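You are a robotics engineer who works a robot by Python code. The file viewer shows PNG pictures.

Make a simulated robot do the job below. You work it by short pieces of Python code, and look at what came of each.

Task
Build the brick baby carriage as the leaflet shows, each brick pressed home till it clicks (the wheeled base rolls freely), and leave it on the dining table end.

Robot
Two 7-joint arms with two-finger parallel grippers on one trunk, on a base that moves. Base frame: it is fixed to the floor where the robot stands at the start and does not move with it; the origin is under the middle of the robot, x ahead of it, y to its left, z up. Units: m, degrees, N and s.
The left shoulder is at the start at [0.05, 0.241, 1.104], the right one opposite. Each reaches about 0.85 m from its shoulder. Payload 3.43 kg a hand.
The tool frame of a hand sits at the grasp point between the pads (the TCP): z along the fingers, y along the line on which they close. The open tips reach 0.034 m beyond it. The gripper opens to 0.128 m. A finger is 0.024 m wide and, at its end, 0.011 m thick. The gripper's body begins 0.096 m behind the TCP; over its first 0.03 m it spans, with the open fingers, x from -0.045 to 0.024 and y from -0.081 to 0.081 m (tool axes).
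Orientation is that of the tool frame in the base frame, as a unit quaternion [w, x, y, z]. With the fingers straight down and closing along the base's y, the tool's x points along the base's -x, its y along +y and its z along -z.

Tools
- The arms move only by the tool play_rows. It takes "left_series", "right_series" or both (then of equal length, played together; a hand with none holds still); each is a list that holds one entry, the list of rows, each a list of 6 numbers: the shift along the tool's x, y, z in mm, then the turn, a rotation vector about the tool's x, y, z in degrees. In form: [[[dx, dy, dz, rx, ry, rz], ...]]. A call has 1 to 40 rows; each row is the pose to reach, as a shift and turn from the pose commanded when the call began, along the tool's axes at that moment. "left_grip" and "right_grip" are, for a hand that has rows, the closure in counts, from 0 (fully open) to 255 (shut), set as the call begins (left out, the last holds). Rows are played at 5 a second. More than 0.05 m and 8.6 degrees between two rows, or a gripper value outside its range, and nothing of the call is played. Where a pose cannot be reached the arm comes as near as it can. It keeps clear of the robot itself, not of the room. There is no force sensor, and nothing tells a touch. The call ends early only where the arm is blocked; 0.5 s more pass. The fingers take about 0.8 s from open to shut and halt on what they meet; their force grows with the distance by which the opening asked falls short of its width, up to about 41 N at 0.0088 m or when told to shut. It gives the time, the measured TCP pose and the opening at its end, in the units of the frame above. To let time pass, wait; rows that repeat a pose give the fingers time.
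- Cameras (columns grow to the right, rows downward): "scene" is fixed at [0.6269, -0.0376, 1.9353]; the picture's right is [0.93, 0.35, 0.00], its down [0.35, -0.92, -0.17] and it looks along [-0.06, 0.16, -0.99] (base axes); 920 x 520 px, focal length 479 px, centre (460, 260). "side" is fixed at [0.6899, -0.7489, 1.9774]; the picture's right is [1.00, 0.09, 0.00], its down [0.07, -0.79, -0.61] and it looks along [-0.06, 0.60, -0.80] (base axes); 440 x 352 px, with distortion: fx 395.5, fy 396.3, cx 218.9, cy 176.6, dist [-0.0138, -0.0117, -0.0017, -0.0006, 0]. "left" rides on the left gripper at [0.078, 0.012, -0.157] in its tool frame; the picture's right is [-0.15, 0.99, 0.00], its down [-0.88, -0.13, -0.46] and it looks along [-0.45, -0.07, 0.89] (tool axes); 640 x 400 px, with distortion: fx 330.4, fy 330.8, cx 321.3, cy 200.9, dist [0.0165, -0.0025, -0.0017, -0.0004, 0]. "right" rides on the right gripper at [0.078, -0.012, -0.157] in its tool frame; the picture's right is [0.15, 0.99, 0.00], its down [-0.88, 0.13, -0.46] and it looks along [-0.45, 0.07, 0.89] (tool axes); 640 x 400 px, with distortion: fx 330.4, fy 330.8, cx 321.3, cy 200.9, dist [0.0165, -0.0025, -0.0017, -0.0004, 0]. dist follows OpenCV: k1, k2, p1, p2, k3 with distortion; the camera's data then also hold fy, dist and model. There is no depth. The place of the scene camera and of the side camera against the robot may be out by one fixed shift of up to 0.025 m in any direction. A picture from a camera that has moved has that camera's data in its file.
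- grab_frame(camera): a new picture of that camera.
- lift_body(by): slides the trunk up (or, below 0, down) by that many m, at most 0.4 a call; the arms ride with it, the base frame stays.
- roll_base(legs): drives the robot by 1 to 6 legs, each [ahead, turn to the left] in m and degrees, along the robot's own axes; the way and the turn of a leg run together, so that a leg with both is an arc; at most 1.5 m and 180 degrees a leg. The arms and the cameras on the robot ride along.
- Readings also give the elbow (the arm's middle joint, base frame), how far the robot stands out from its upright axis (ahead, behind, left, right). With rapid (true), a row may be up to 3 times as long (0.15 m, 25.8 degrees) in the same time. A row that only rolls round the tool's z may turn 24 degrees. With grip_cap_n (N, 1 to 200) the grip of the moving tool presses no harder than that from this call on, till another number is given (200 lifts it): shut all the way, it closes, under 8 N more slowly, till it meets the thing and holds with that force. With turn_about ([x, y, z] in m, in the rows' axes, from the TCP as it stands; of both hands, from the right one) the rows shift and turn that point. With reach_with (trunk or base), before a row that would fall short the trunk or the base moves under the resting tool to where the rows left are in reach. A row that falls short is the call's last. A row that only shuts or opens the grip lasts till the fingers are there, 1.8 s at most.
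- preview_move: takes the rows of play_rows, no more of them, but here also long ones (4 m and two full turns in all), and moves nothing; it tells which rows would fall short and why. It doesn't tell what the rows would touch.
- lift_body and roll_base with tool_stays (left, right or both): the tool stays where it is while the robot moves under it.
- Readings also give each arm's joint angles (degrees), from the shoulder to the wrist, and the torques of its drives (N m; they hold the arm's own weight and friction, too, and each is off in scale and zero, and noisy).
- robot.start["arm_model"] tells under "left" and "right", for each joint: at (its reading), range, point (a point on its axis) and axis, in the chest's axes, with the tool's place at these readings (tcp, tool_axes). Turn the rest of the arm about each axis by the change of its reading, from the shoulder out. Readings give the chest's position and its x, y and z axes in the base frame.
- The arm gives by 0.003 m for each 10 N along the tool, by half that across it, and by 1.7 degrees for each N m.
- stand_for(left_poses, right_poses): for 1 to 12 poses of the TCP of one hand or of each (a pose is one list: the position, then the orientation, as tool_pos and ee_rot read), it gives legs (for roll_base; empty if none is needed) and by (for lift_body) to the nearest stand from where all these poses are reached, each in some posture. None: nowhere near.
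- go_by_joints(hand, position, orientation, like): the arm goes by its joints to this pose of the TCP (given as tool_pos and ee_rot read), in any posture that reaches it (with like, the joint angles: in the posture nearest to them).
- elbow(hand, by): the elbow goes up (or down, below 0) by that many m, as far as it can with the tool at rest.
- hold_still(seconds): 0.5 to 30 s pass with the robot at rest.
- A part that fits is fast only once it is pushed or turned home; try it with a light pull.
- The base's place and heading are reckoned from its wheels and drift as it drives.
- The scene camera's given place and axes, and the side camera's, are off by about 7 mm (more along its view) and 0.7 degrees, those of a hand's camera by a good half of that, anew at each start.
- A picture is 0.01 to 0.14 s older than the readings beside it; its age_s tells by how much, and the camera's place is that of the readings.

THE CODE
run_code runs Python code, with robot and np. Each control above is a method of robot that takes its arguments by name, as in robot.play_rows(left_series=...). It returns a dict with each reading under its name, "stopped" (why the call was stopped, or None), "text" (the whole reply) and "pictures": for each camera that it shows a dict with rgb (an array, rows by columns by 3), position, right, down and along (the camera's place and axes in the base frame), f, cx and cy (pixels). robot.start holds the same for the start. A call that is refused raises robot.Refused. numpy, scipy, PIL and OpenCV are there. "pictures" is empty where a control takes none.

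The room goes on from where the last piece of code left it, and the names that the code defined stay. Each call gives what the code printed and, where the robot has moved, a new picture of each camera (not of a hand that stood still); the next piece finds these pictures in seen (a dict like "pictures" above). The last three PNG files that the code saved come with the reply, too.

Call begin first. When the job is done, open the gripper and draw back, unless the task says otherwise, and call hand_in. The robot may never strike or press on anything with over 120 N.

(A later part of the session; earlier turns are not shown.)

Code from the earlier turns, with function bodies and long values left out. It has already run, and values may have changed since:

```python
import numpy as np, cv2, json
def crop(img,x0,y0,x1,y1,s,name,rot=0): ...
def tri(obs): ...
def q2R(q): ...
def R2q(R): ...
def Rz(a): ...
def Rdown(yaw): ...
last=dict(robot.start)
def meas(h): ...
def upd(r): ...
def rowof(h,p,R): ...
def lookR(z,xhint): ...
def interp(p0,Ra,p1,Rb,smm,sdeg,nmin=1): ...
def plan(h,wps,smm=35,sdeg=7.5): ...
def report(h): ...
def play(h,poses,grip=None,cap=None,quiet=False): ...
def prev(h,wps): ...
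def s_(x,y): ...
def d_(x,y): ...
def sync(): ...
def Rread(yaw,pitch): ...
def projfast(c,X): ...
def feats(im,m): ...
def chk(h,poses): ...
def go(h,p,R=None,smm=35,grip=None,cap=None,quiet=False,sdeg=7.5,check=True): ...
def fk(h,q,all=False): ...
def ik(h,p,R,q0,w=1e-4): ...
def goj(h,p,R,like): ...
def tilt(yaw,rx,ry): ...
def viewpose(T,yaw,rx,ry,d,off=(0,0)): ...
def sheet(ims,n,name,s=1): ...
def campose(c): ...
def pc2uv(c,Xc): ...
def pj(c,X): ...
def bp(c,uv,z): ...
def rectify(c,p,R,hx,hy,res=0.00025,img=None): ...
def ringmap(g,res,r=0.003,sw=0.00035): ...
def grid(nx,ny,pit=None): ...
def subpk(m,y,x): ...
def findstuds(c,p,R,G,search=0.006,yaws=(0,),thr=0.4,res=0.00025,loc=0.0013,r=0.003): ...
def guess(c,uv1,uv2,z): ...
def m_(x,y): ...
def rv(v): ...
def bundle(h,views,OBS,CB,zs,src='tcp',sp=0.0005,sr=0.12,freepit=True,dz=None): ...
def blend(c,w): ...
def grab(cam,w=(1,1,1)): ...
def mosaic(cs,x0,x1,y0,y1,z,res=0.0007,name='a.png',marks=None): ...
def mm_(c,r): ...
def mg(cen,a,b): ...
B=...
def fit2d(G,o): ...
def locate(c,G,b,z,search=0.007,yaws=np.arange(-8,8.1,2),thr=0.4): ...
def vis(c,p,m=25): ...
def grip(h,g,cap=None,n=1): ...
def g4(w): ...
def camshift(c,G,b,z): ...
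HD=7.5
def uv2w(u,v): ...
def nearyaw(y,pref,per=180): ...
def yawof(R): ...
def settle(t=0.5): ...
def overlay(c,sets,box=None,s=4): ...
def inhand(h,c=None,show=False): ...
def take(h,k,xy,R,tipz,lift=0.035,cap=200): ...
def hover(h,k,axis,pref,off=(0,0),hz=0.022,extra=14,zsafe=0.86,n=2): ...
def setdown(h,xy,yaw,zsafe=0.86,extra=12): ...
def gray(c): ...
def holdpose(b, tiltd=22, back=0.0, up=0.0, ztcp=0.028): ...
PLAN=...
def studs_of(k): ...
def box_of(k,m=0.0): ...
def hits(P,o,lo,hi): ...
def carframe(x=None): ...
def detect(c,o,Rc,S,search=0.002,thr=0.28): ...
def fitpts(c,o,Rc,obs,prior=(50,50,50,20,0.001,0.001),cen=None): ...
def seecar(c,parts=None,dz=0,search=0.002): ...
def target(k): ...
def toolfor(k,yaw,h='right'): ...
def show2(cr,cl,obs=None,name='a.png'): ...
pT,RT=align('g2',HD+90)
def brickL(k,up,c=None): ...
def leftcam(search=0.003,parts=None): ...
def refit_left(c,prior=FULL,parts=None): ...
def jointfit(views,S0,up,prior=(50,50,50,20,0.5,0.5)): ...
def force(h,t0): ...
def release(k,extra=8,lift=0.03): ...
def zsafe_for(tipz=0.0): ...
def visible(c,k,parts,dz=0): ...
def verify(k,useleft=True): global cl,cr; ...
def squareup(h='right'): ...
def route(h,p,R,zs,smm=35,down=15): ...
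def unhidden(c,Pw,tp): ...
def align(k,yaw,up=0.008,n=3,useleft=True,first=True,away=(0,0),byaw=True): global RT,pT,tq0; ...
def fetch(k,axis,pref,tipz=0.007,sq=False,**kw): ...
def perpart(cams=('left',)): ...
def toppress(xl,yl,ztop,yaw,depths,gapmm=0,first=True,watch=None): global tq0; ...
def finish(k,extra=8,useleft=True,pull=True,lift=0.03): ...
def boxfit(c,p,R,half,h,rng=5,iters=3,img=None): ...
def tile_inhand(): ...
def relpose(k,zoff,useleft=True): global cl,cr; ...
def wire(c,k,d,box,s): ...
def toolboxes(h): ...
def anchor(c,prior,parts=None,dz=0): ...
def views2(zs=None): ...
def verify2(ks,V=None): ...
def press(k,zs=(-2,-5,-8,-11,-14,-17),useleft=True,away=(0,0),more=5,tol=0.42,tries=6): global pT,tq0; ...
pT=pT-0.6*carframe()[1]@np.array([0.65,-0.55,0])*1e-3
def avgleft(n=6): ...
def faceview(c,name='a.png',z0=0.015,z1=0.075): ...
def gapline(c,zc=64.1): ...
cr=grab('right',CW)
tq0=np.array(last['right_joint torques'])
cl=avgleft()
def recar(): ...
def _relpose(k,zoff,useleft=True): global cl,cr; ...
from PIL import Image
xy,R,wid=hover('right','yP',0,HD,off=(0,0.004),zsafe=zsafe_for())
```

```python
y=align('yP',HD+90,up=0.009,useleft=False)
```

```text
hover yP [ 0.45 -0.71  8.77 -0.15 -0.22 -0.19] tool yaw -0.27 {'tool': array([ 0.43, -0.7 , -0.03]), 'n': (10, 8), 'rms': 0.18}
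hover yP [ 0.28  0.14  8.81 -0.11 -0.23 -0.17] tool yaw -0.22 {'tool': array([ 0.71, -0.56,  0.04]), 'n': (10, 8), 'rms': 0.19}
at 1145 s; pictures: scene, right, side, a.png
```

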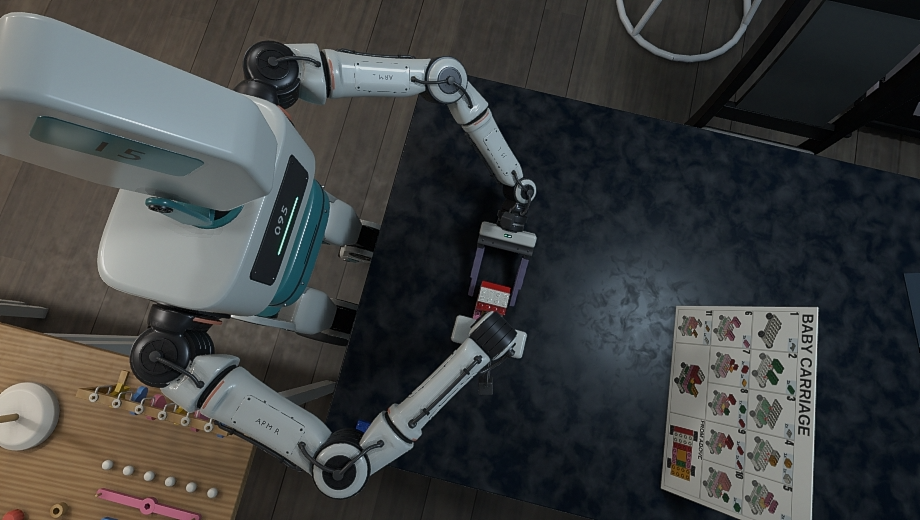

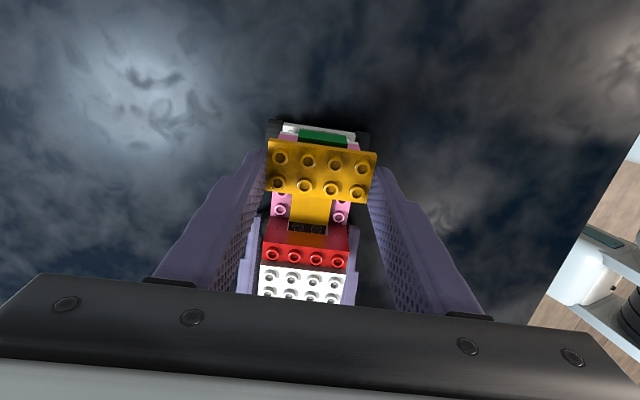

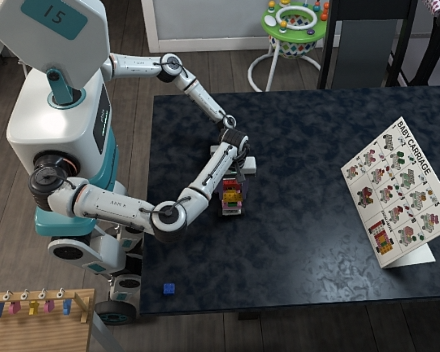

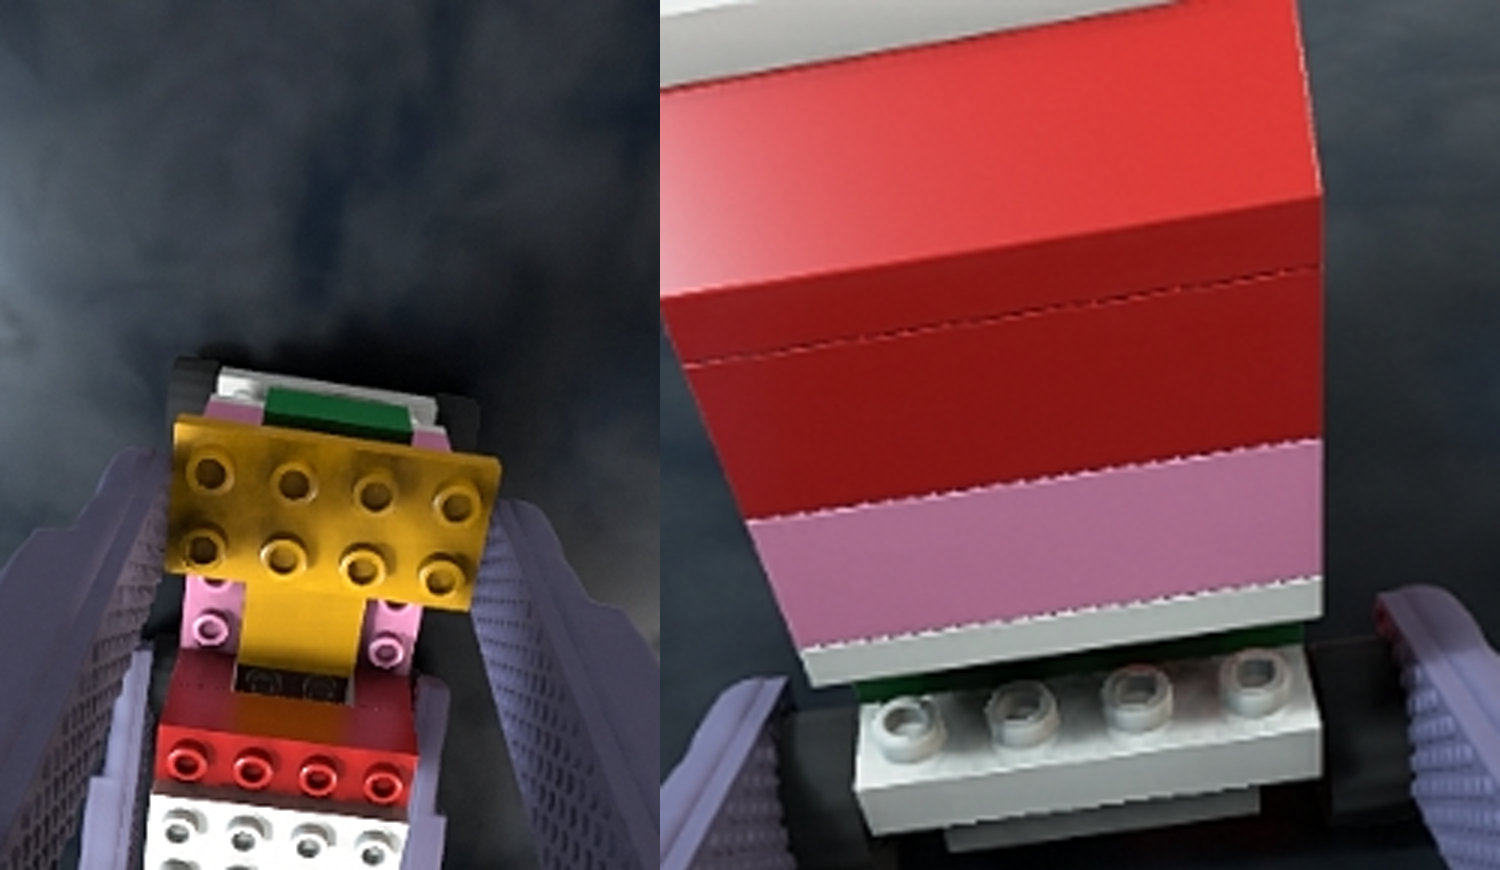

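```python
ok=press('yP',zs=(-2,-5,-8,-11),more=5,useleft=False);print(ok);show2(cr,cl)
```

```text
z 1.5 [-0.99 -0.08  3.7  -0.26 -0.29 -0.18] [-0.45 -0.69  2.45] (6, 8) 0.19 F [-0.6 -0.3  4.3]
 z 1.5 [ 0.06 -0.07  2.64 -0.11 -0.25 -0.16] [ 0.03 -0.73  1.37] (6, 8) 0.19 F [ 0.5 -0.8  2.7]
 z -2 [-0.1  -0.12  2.28 -0.15 -0.28 -0.14] [-0.1  -0.77  4.49] (6, 8) 0.19 F [-1.1 -2.3  9.6]
 z -5 [ 0.07 -0.08  0.47 -0.19 -0.28 -0.15] [ 0.06 -0.74  5.69] (6, 8) 0.18 F [-1.9 -2.6 11.4]
 z -10 [-0.33 -0.07 -0.17 -0.23 -0.27 -0.19] [-0.37 -0.73 10.02] (6, 8) 0.19 F [-2.1 -3.2 18.8]
True
at 1153 s; pictures: scene, right, side, a.png
```

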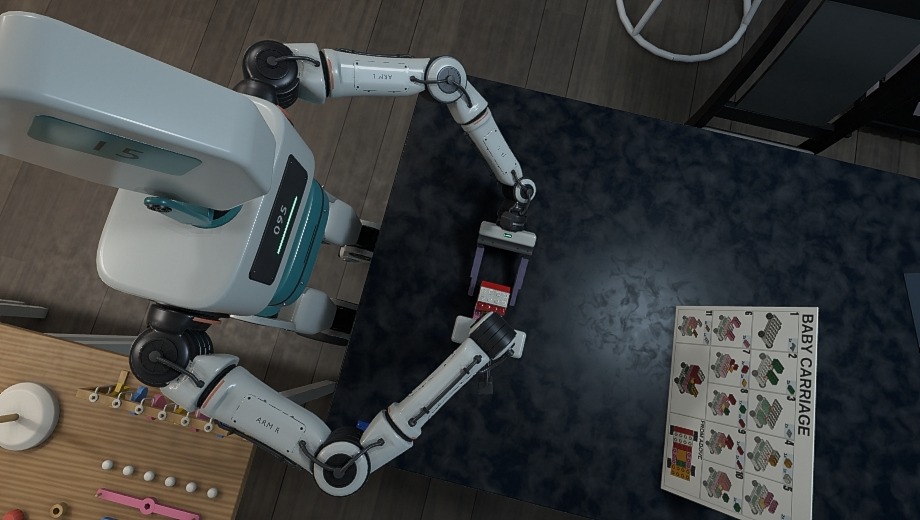

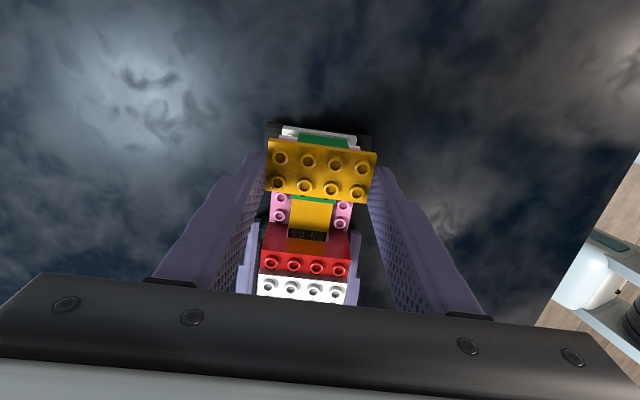

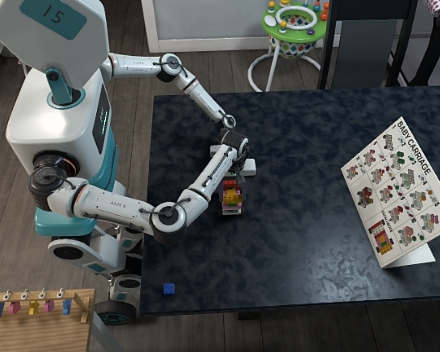

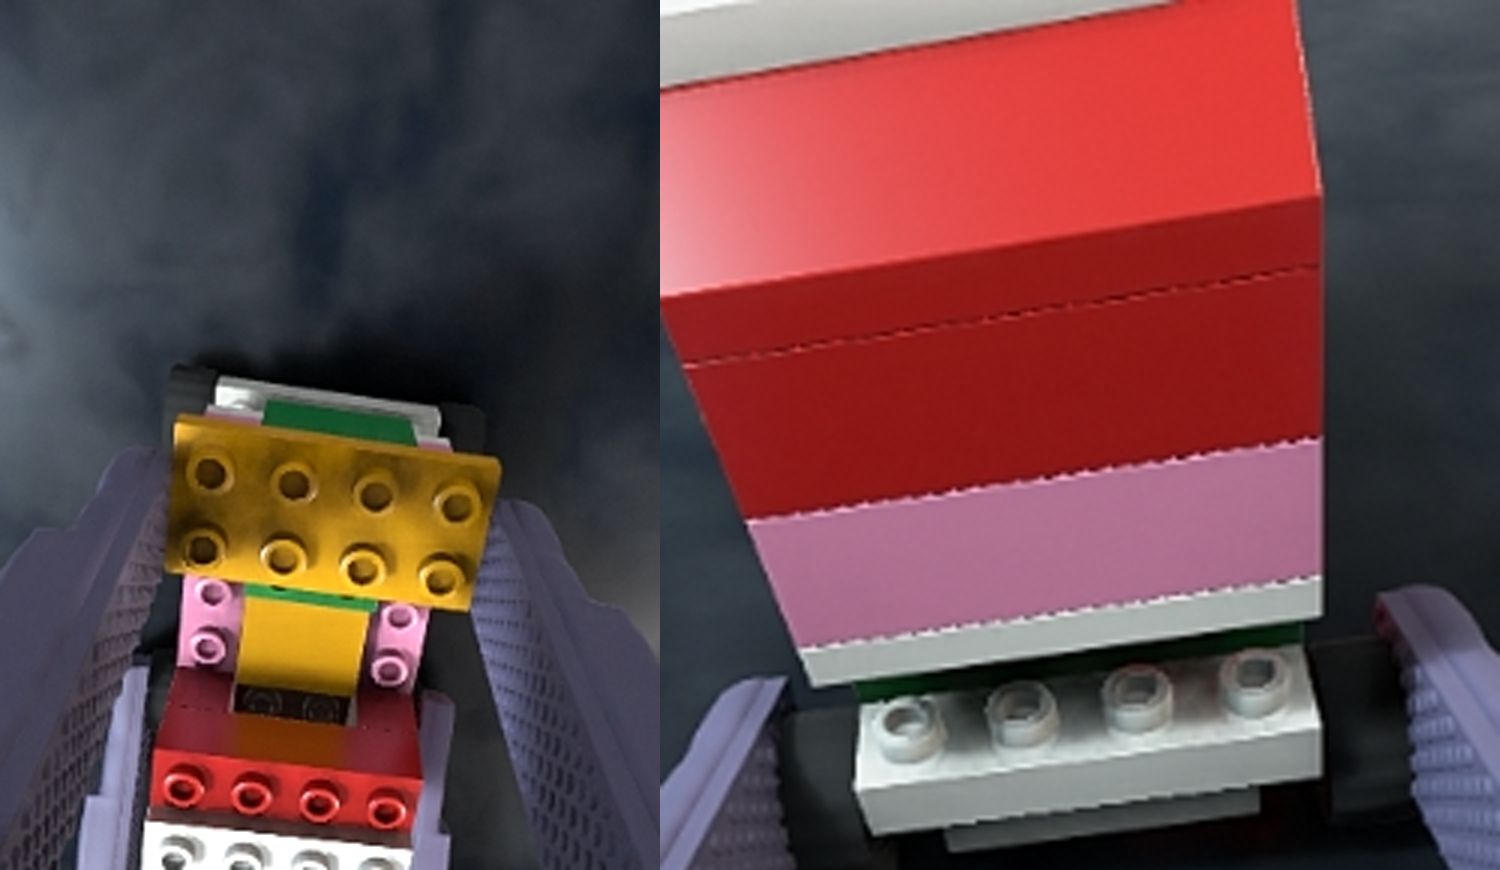

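```python
for z in (-12,-14):
    go('right',pT+[0,0,z*1e-3],RT,quiet=True,check=False,smm=4.3);settle()
    y,inf=relpose('yP',z*1e-3,False);F=force('right',tq0);print(z,np.round(y,2),inf,np.round(F,1))
    if y[2]<-0.7: break
show2(cr,cl)
```

```text
-12 [-0.22 -0.02 -0.24 -0.26 -0.26 -0.16] {'tool': array([-0.26, -0.68, 11.95]), 'n': (6, 8), 'rms': 0.19} [-2.2 -3.9 20.6]
-14 [-0.19 -0.   -0.22 -0.25 -0.28 -0.2 ] {'tool': array([-0.23, -0.66, 13.94]), 'n': (6, 8), 'rms': 0.2} [-2.5 -4.2 24.5]
at 1155 s; pictures: scene, side, a.png
```

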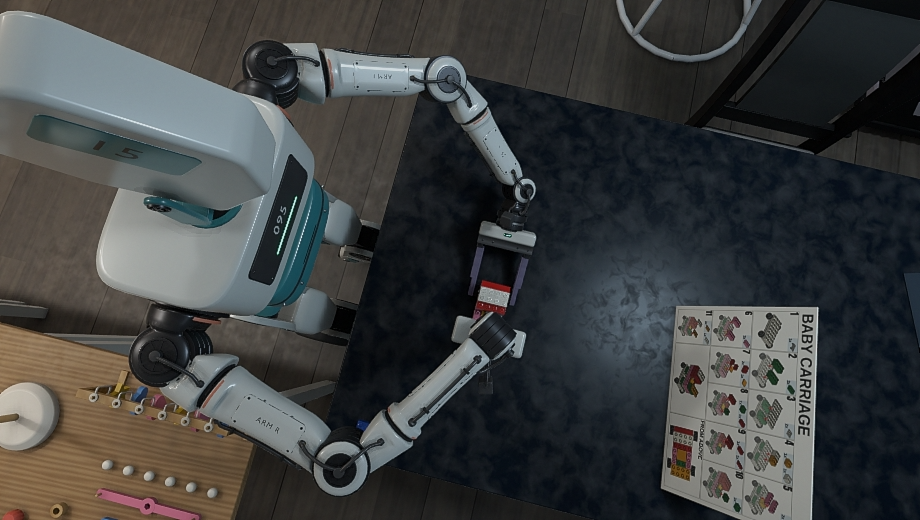

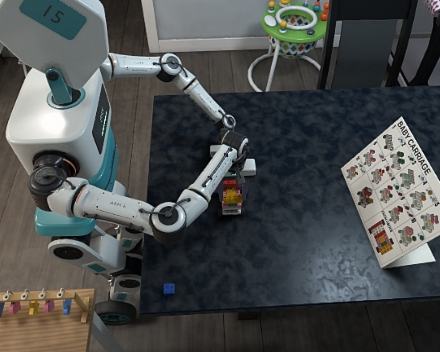

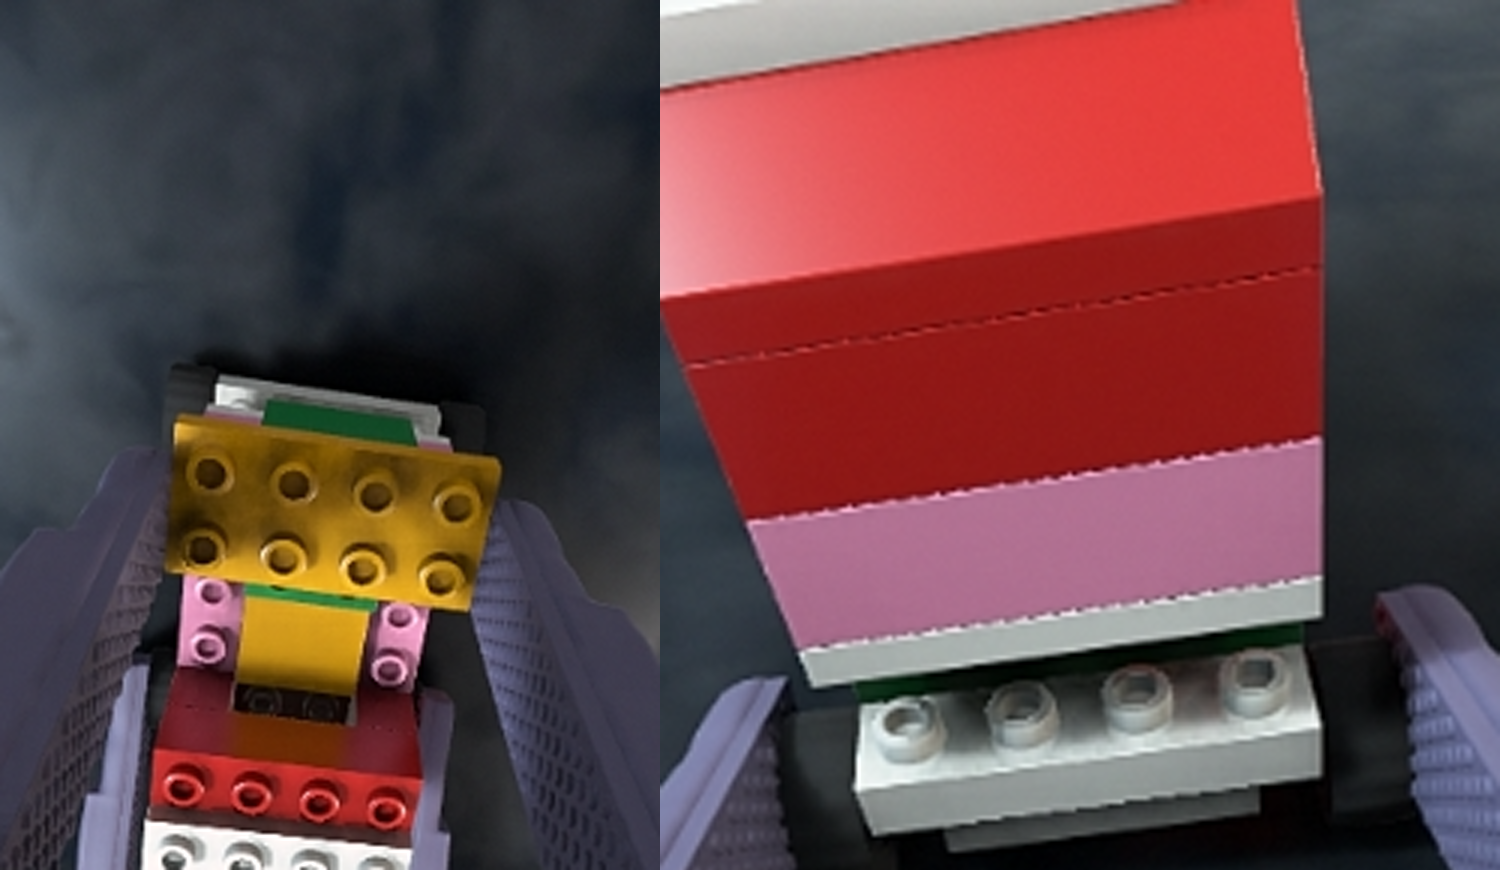

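```python
finish('yP',lift=0.04,useleft=False,pull=False)
V=verify2(['yP'])
Image.fromarray(np.hstack([np.array(Image.fromarray(c['rgb'][60:330,190:450]).resize((520,540),Image.LANCZOS)) for c in V])).save('b.png')
```

```text
verify yP [ 0.2   0.05 -0.49  0.21 -0.13 -0.1 ] [8] 0.07 [(16, array([-0.47,  0.84,  0.22, -0.21]))]
 view 16 [ 0.83  0.19  0.01  0.13  0.   -0.03] 0.09
 view 20 [ 0.19 -0.22 -0.25  0.12 -0.03 -0.06] 0.18
 view 19 [ 0.2   0.48  0.34  0.02 -0.1   0.07] 0.22
  p14a [-0.09 -0.14  0.3  -0.5 ] [2, 2, 2] 0.11
  p14b [ 0.01 -0.02 -0.15 -0.27] [2, 2, 2] 0.06
  pB [ 0.11  0.32 -0.01 -0.32] [0, 2, 1] 0.28
  g22a [ 0.08 -0.07  0.1  -0.07] [0, 2, 2] 0.09
  r2 [-0.06 -0.02  0.25 -0.02] [4, 4, 4] 0.15
  wP [ 0.    0.01 -0.04  0.02] [8, 8, 8] 0.09
* yP [-0.02  0.04 -0.13  0.14] [8, 4, 5] 0.14
at 1166 s; pictures: scene, right, side, a.png, b.png
```

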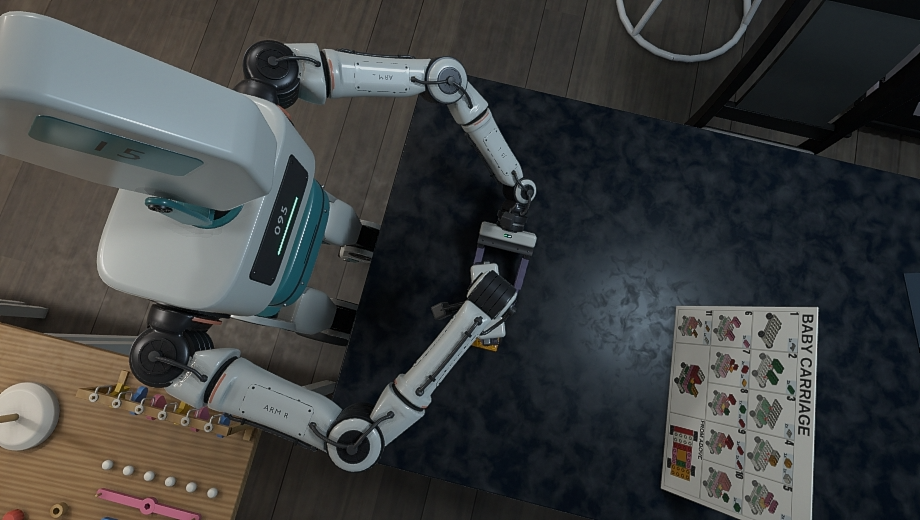

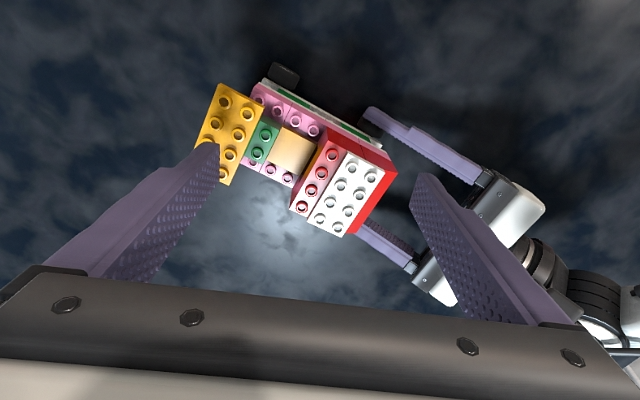

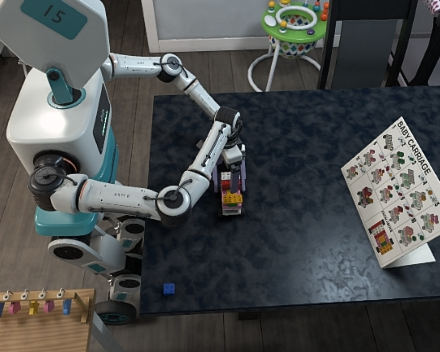

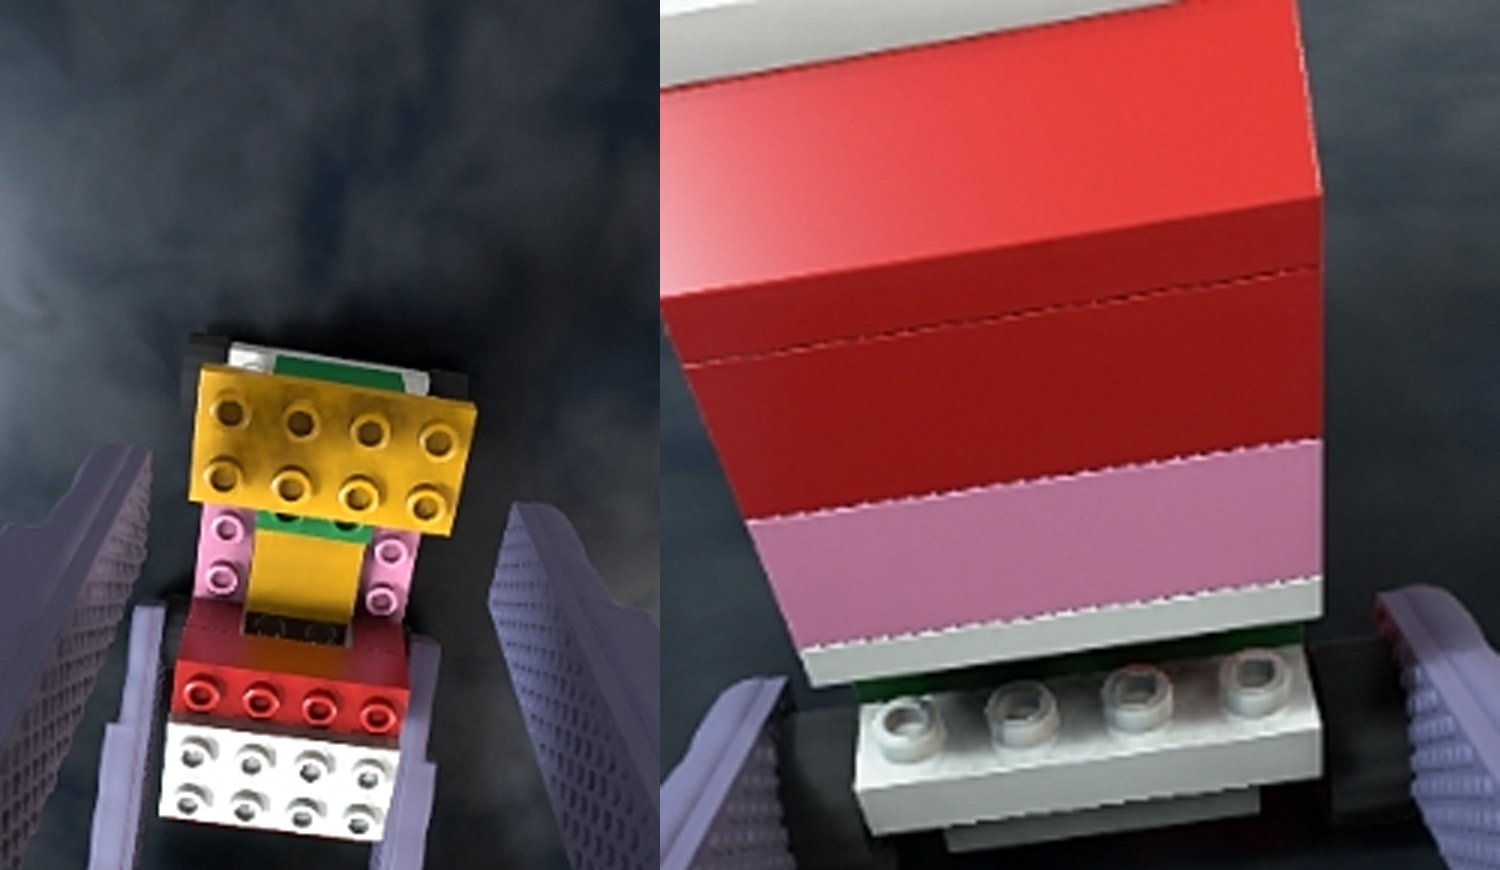

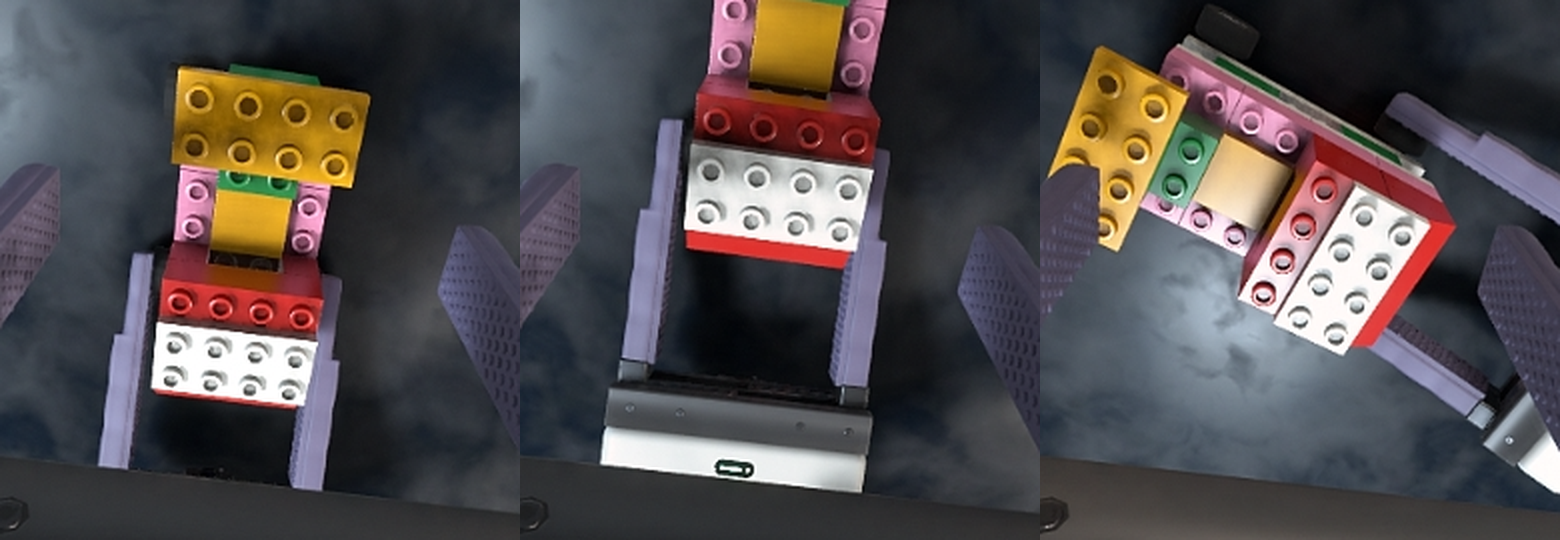

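View /tmp/now_side.png

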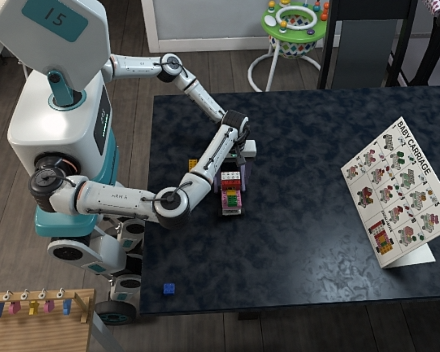

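```python
import os
im=Image.open('leaflet.png');print(im.size,os.getcwd());im.save('c.png')
```

```text
(1640, 1240) /workdir/runs/start0
at 1166 s; pictures: c.png
```

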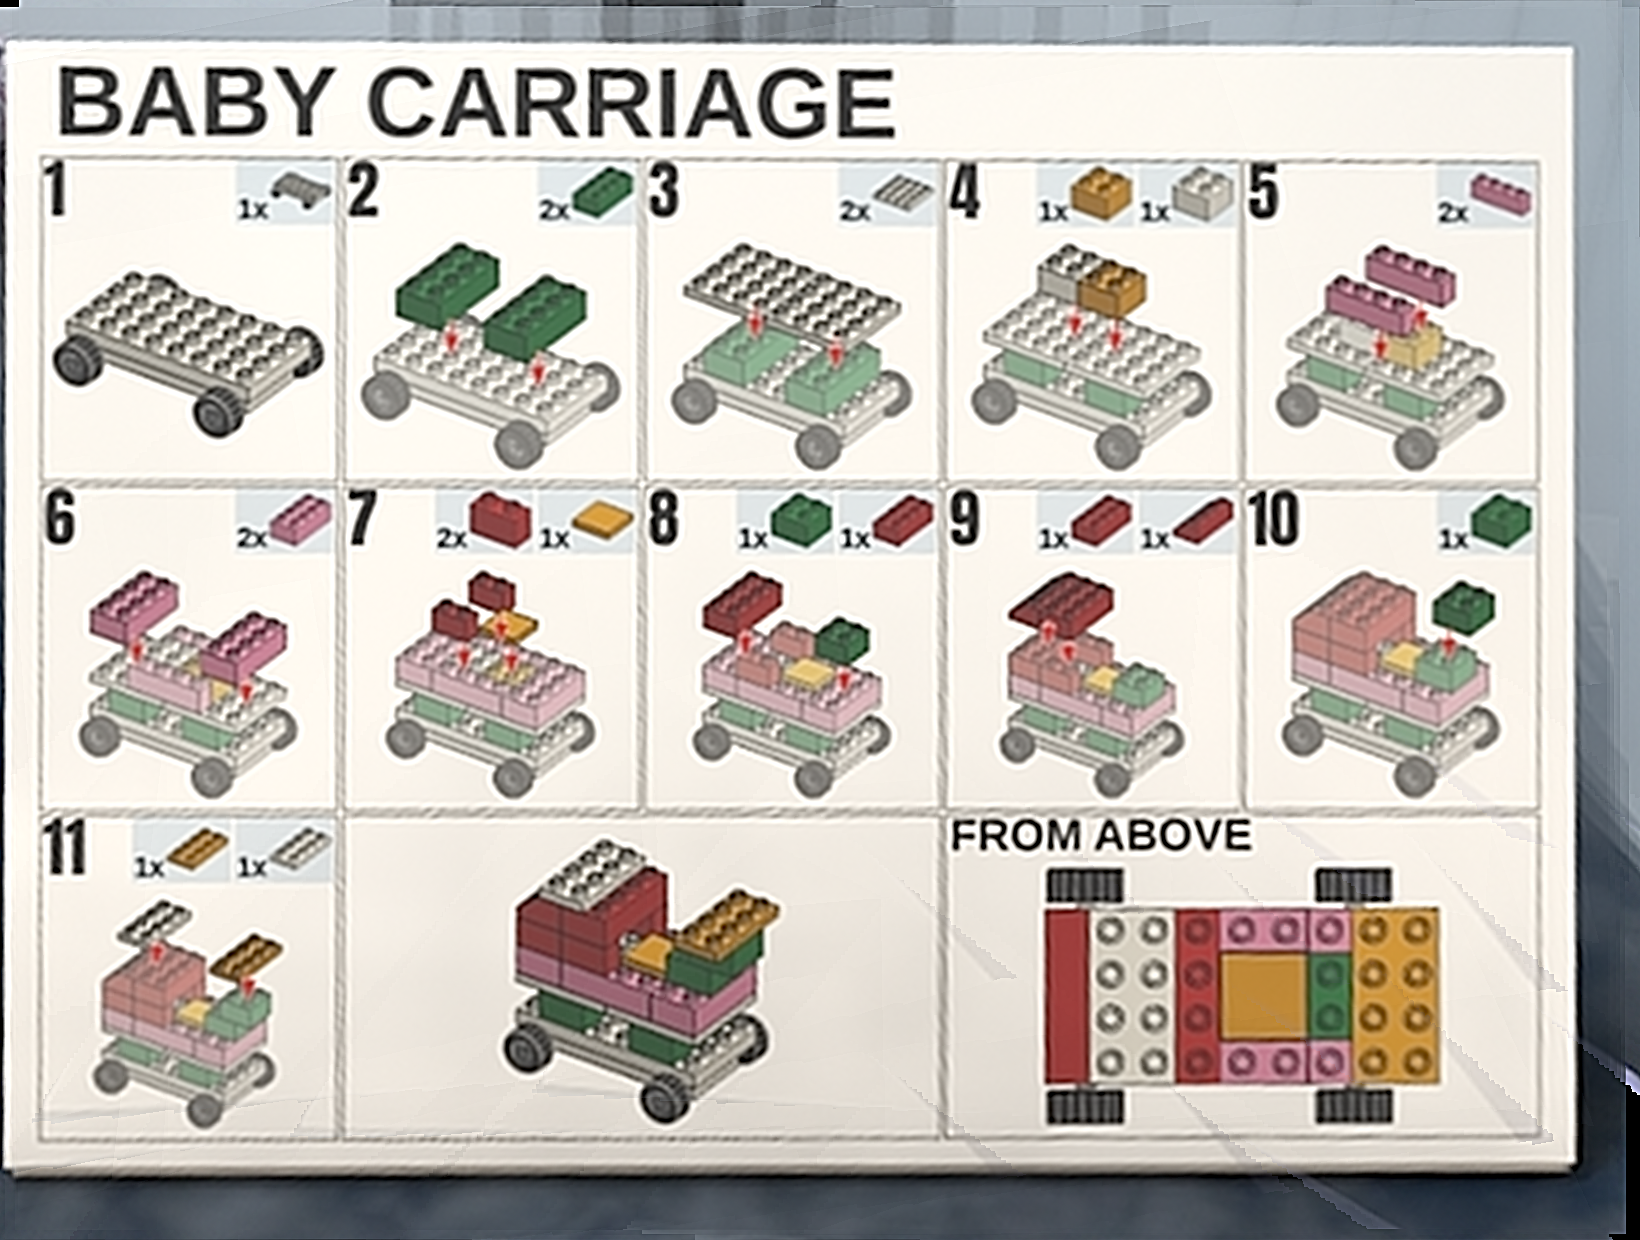

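```python
b=B['base'][3].copy();b2=b.copy();b2[2]+=180
o,Rc=carframe()
pv,Rv=holdpose(b2,tiltd=22,back=0.02,up=0.012)
p1,_=holdpose(b2,tiltd=22,back=0.09,up=0.11)
print(pv,p1)
ps=route('right',np.r_[p1[:2],0.97],Rdown(HD+90),0.97)
ps+=interp(ps[-1][0],ps[-1][1],p1,Rv,30,7.0)
ps+=interp(p1,Rv,holdpose(b2,back=0.06,up=0.012)[0],Rv,20,7.0)
ps+=interp(ps[-1][0],Rv,pv,Rv,12,7.0)
print(len(ps));print(prev('right',ps[:40]))
print(np.round(Rv,2),np.round(Rdown(HD+90),2))
```

```text
[ 0.6631 -0.0328  0.8   ] [ 0.6725 -0.1022  0.898 ]
47
every row is in reach
[[-0.05  0.99 -0.12]
 [ 0.37  0.13  0.92]
 [ 0.93  0.   -0.37]] [[ 0.13 -0.99  0.  ]
 [-0.99 -0.13  0.  ]
 [ 0.    0.   -1.  ]]
at 1166 s; pictures: scene, side
```

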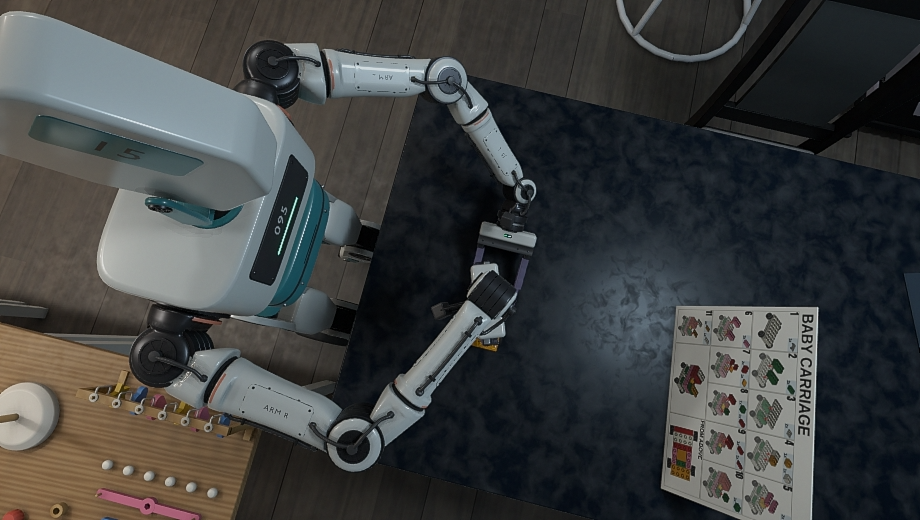

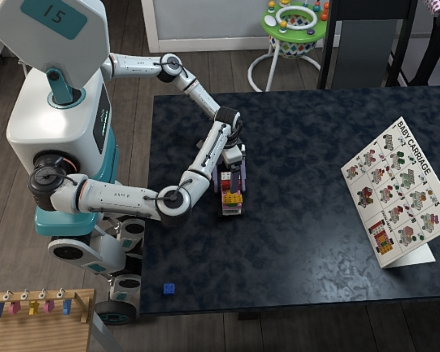

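```python
ps1=route('right',np.r_[p1[:2],0.97],Rdown(HD-90),0.97)
ps2=interp(ps1[-1][0],ps1[-1][1],p1,Rv,30,7.0)
ps3=interp(p1,Rv,holdpose(b2,back=0.06,up=0.012)[0],Rv,20,7.0)
ps3+=interp(ps3[-1][0],Rv,pv,Rv,12,7.0)
print(len(ps1),len(ps2),len(ps3))
chk('right',ps1+ps2+ps3);print('ok')
play('right',ps1+ps2,grip=0);settle();report('right');print(last.get('right_elbow'))
```

```text
16 10 10
ok
right pos [ 0.6743 -0.102   0.8985] err mm [1.8 0.2 0.5] rot err [ 0.11 -0.08 -0.02] gap 0.1279 J [46.0, 44.0, -46.8, 65.2, 127.6, -78.7, 89.5] t 1171.6
right pos [ 0.6741 -0.1021  0.8987] err mm [1.6 0.1 0.7] rot err [-0.01  0.03 -0.04] gap 0.1279 J [46.0, 44.1, -46.7, 65.4, 127.6, -78.6, 89.6] t 1172.1
[0.4169, -0.3959, 1.0208]
at 1172 s; pictures: scene, right, side
```

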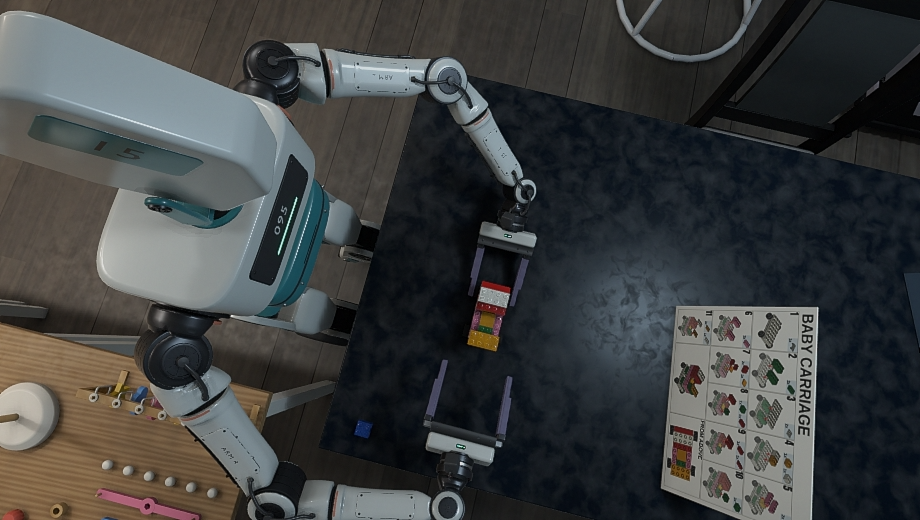

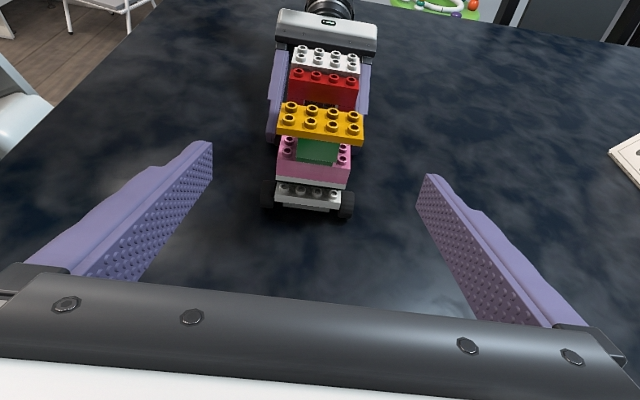

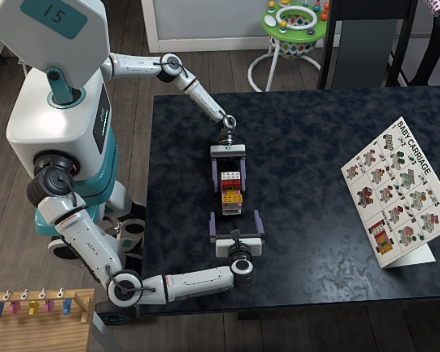

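```python
play('right',ps3);settle()
def avgcam(h,n=6):
    cs=[grab(h) for i in range(n)];c=cs[0];c['avg']=np.mean([x['rgb'].astype(np.float32) for x in cs],0);return c
ce=avgcam('right');crop(np.clip(ce['avg'],0,255).astype(np.uint8),200,0,460,230,5,'a.png')
```

```text
right pos [ 0.6649 -0.0324  0.7993] err mm [ 1.8  0.4 -0.7] rot err [ 0.03 -0.02  0.03] gap 0.1279 J [42.0, 32.0, -50.8, 55.1, 124.1, -71.7, 80.5] t 1174.5
at 1175 s; pictures: scene, right, side, a.png
```

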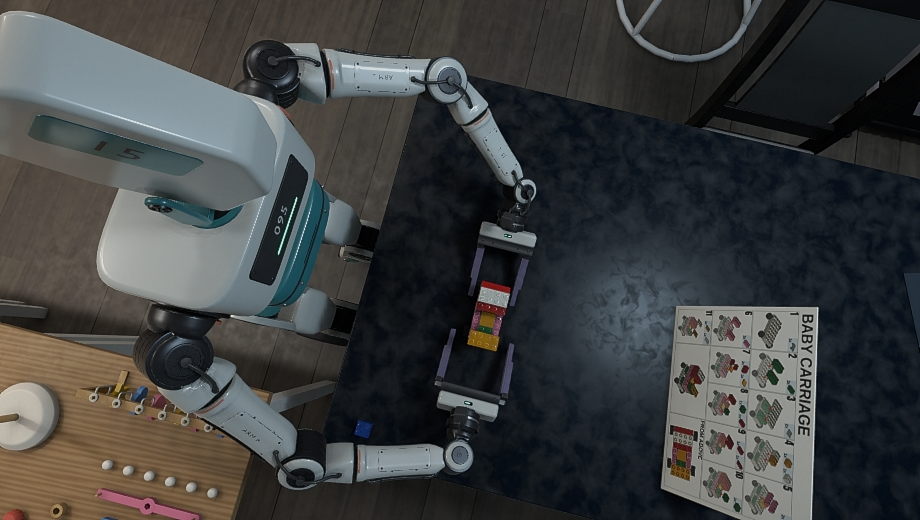

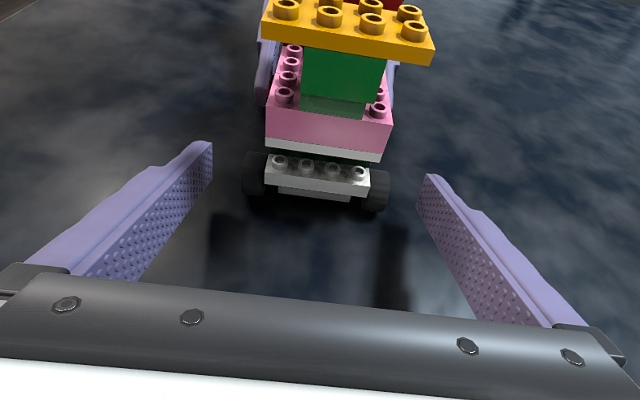

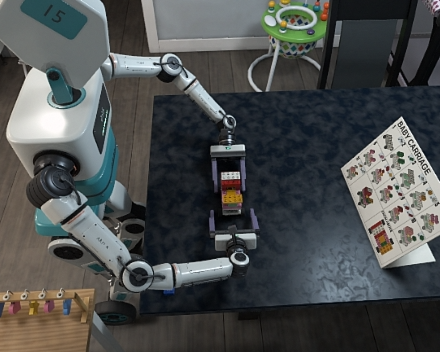

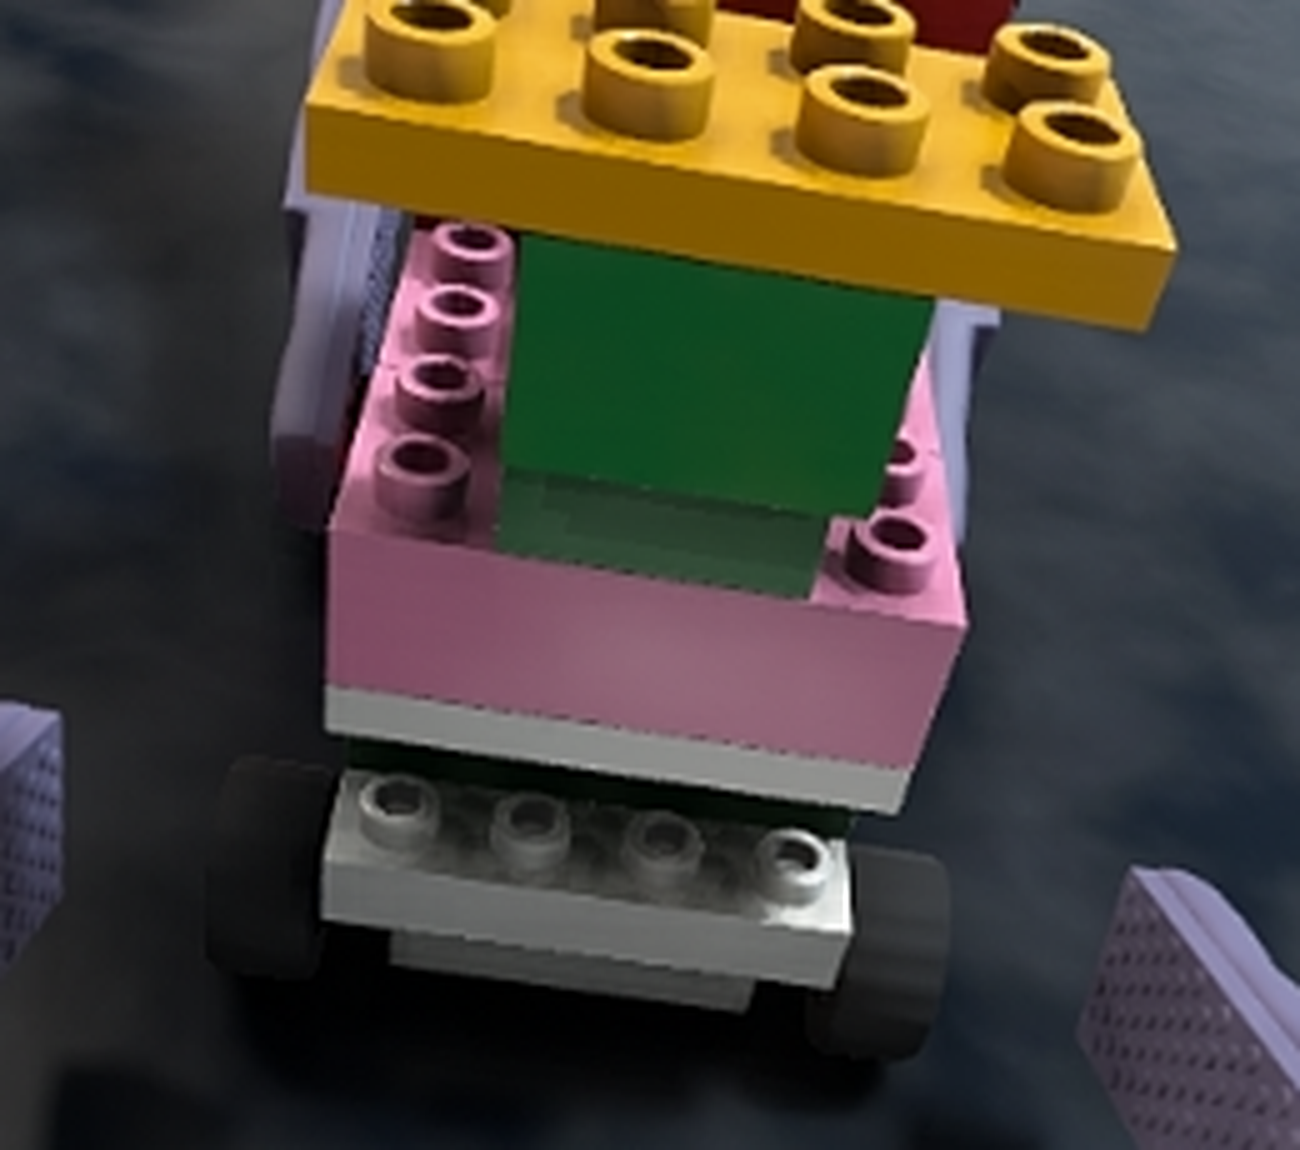

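```python
w=[holdpose(b2,back=0.07,up=0.012)+(15,),holdpose(b2,back=0.08,up=0.04)+(15,)]
for a in range(10,61,10):
    b3=b2.copy();b3[2]-=a;w.append(holdpose(b3,back=0.08,up=0.04)+(25,))
w.append(holdpose(b3,back=0.045,up=0.025)+(12,))
ps=plan('right',w);print(len(ps),np.round(ps[-1][0],3),np.round(ps[-1][1][:,2],2));print(prev('right',ps))
# clearance of finger tips to the carriage (local frame)
o,Rc=carframe()
for p,R in ps[::3]+ps[-1:]:
    print(np.round([Rc.T@(p+R@[0,s*0.07,0.034]-o)*1000 for s in(-1,1)]).tolist())
```

```text
22 [ 0.562 -0.015  0.813] [ 0.73  0.57 -0.37]
every row is in reach
[[-69.0, 70.0, -5.0], [-69.0, -70.0, -5.0]]
[[-107.0, 70.0, -5.0], [-107.0, -70.0, -5.0]]
[[-110.0, 80.0, 23.0], [-122.0, -60.0, 23.0]]
[[-86.0, 106.0, 23.0], [-134.0, -26.0, 23.0]]
[[-55.0, 124.0, 23.0], [-135.0, 9.0, 23.0]]
[[-21.0, 134.0, 23.0], [-129.0, 44.0, 23.0]]
[[7.0, 129.0, 20.0], [-115.0, 59.0, 20.0]]
[[20.0, 106.0, 8.0], [-102.0, 36.0, 8.0]]
[[20.0, 106.0, 8.0], [-102.0, 36.0, 8.0]]
at 1175 s; pictures: scene, side
```

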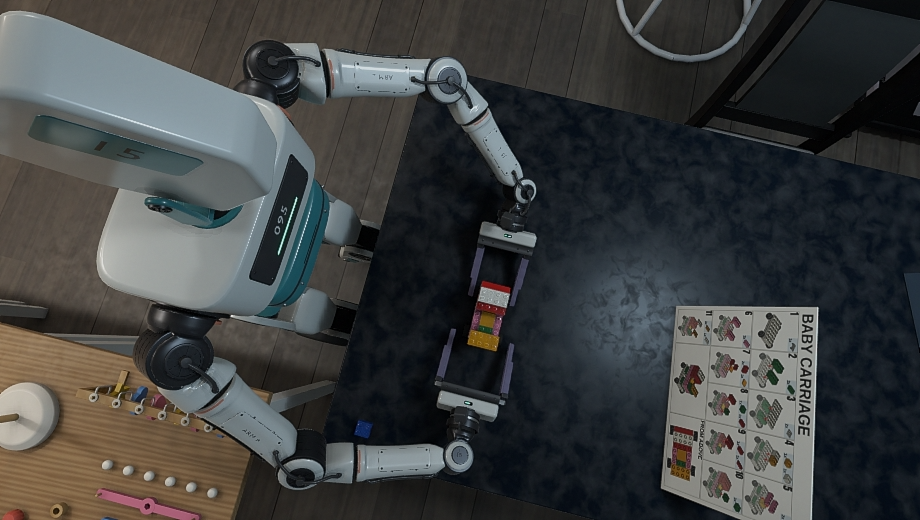

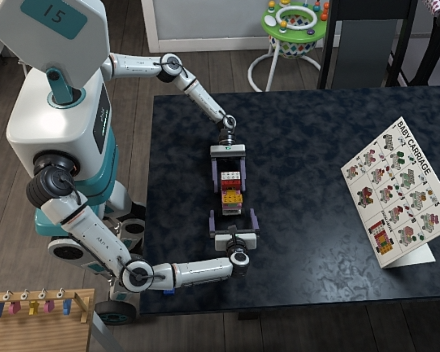

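```python
play('right',ps[:13]);settle();print(last['right_elbow'])
```

```text
right pos [ 0.5839 -0.0778  0.8289] err mm [ 0.4 -1.2  0.9] rot err [ 0.31 -0.16 -0.07] gap 0.1279 J [10.7, 62.5, -47.1, 111.3, 121.7, -12.5, 104.0] t 1178.0
[0.2885, -0.4746, 1.0201]
at 1178 s; pictures: scene, right, side
```

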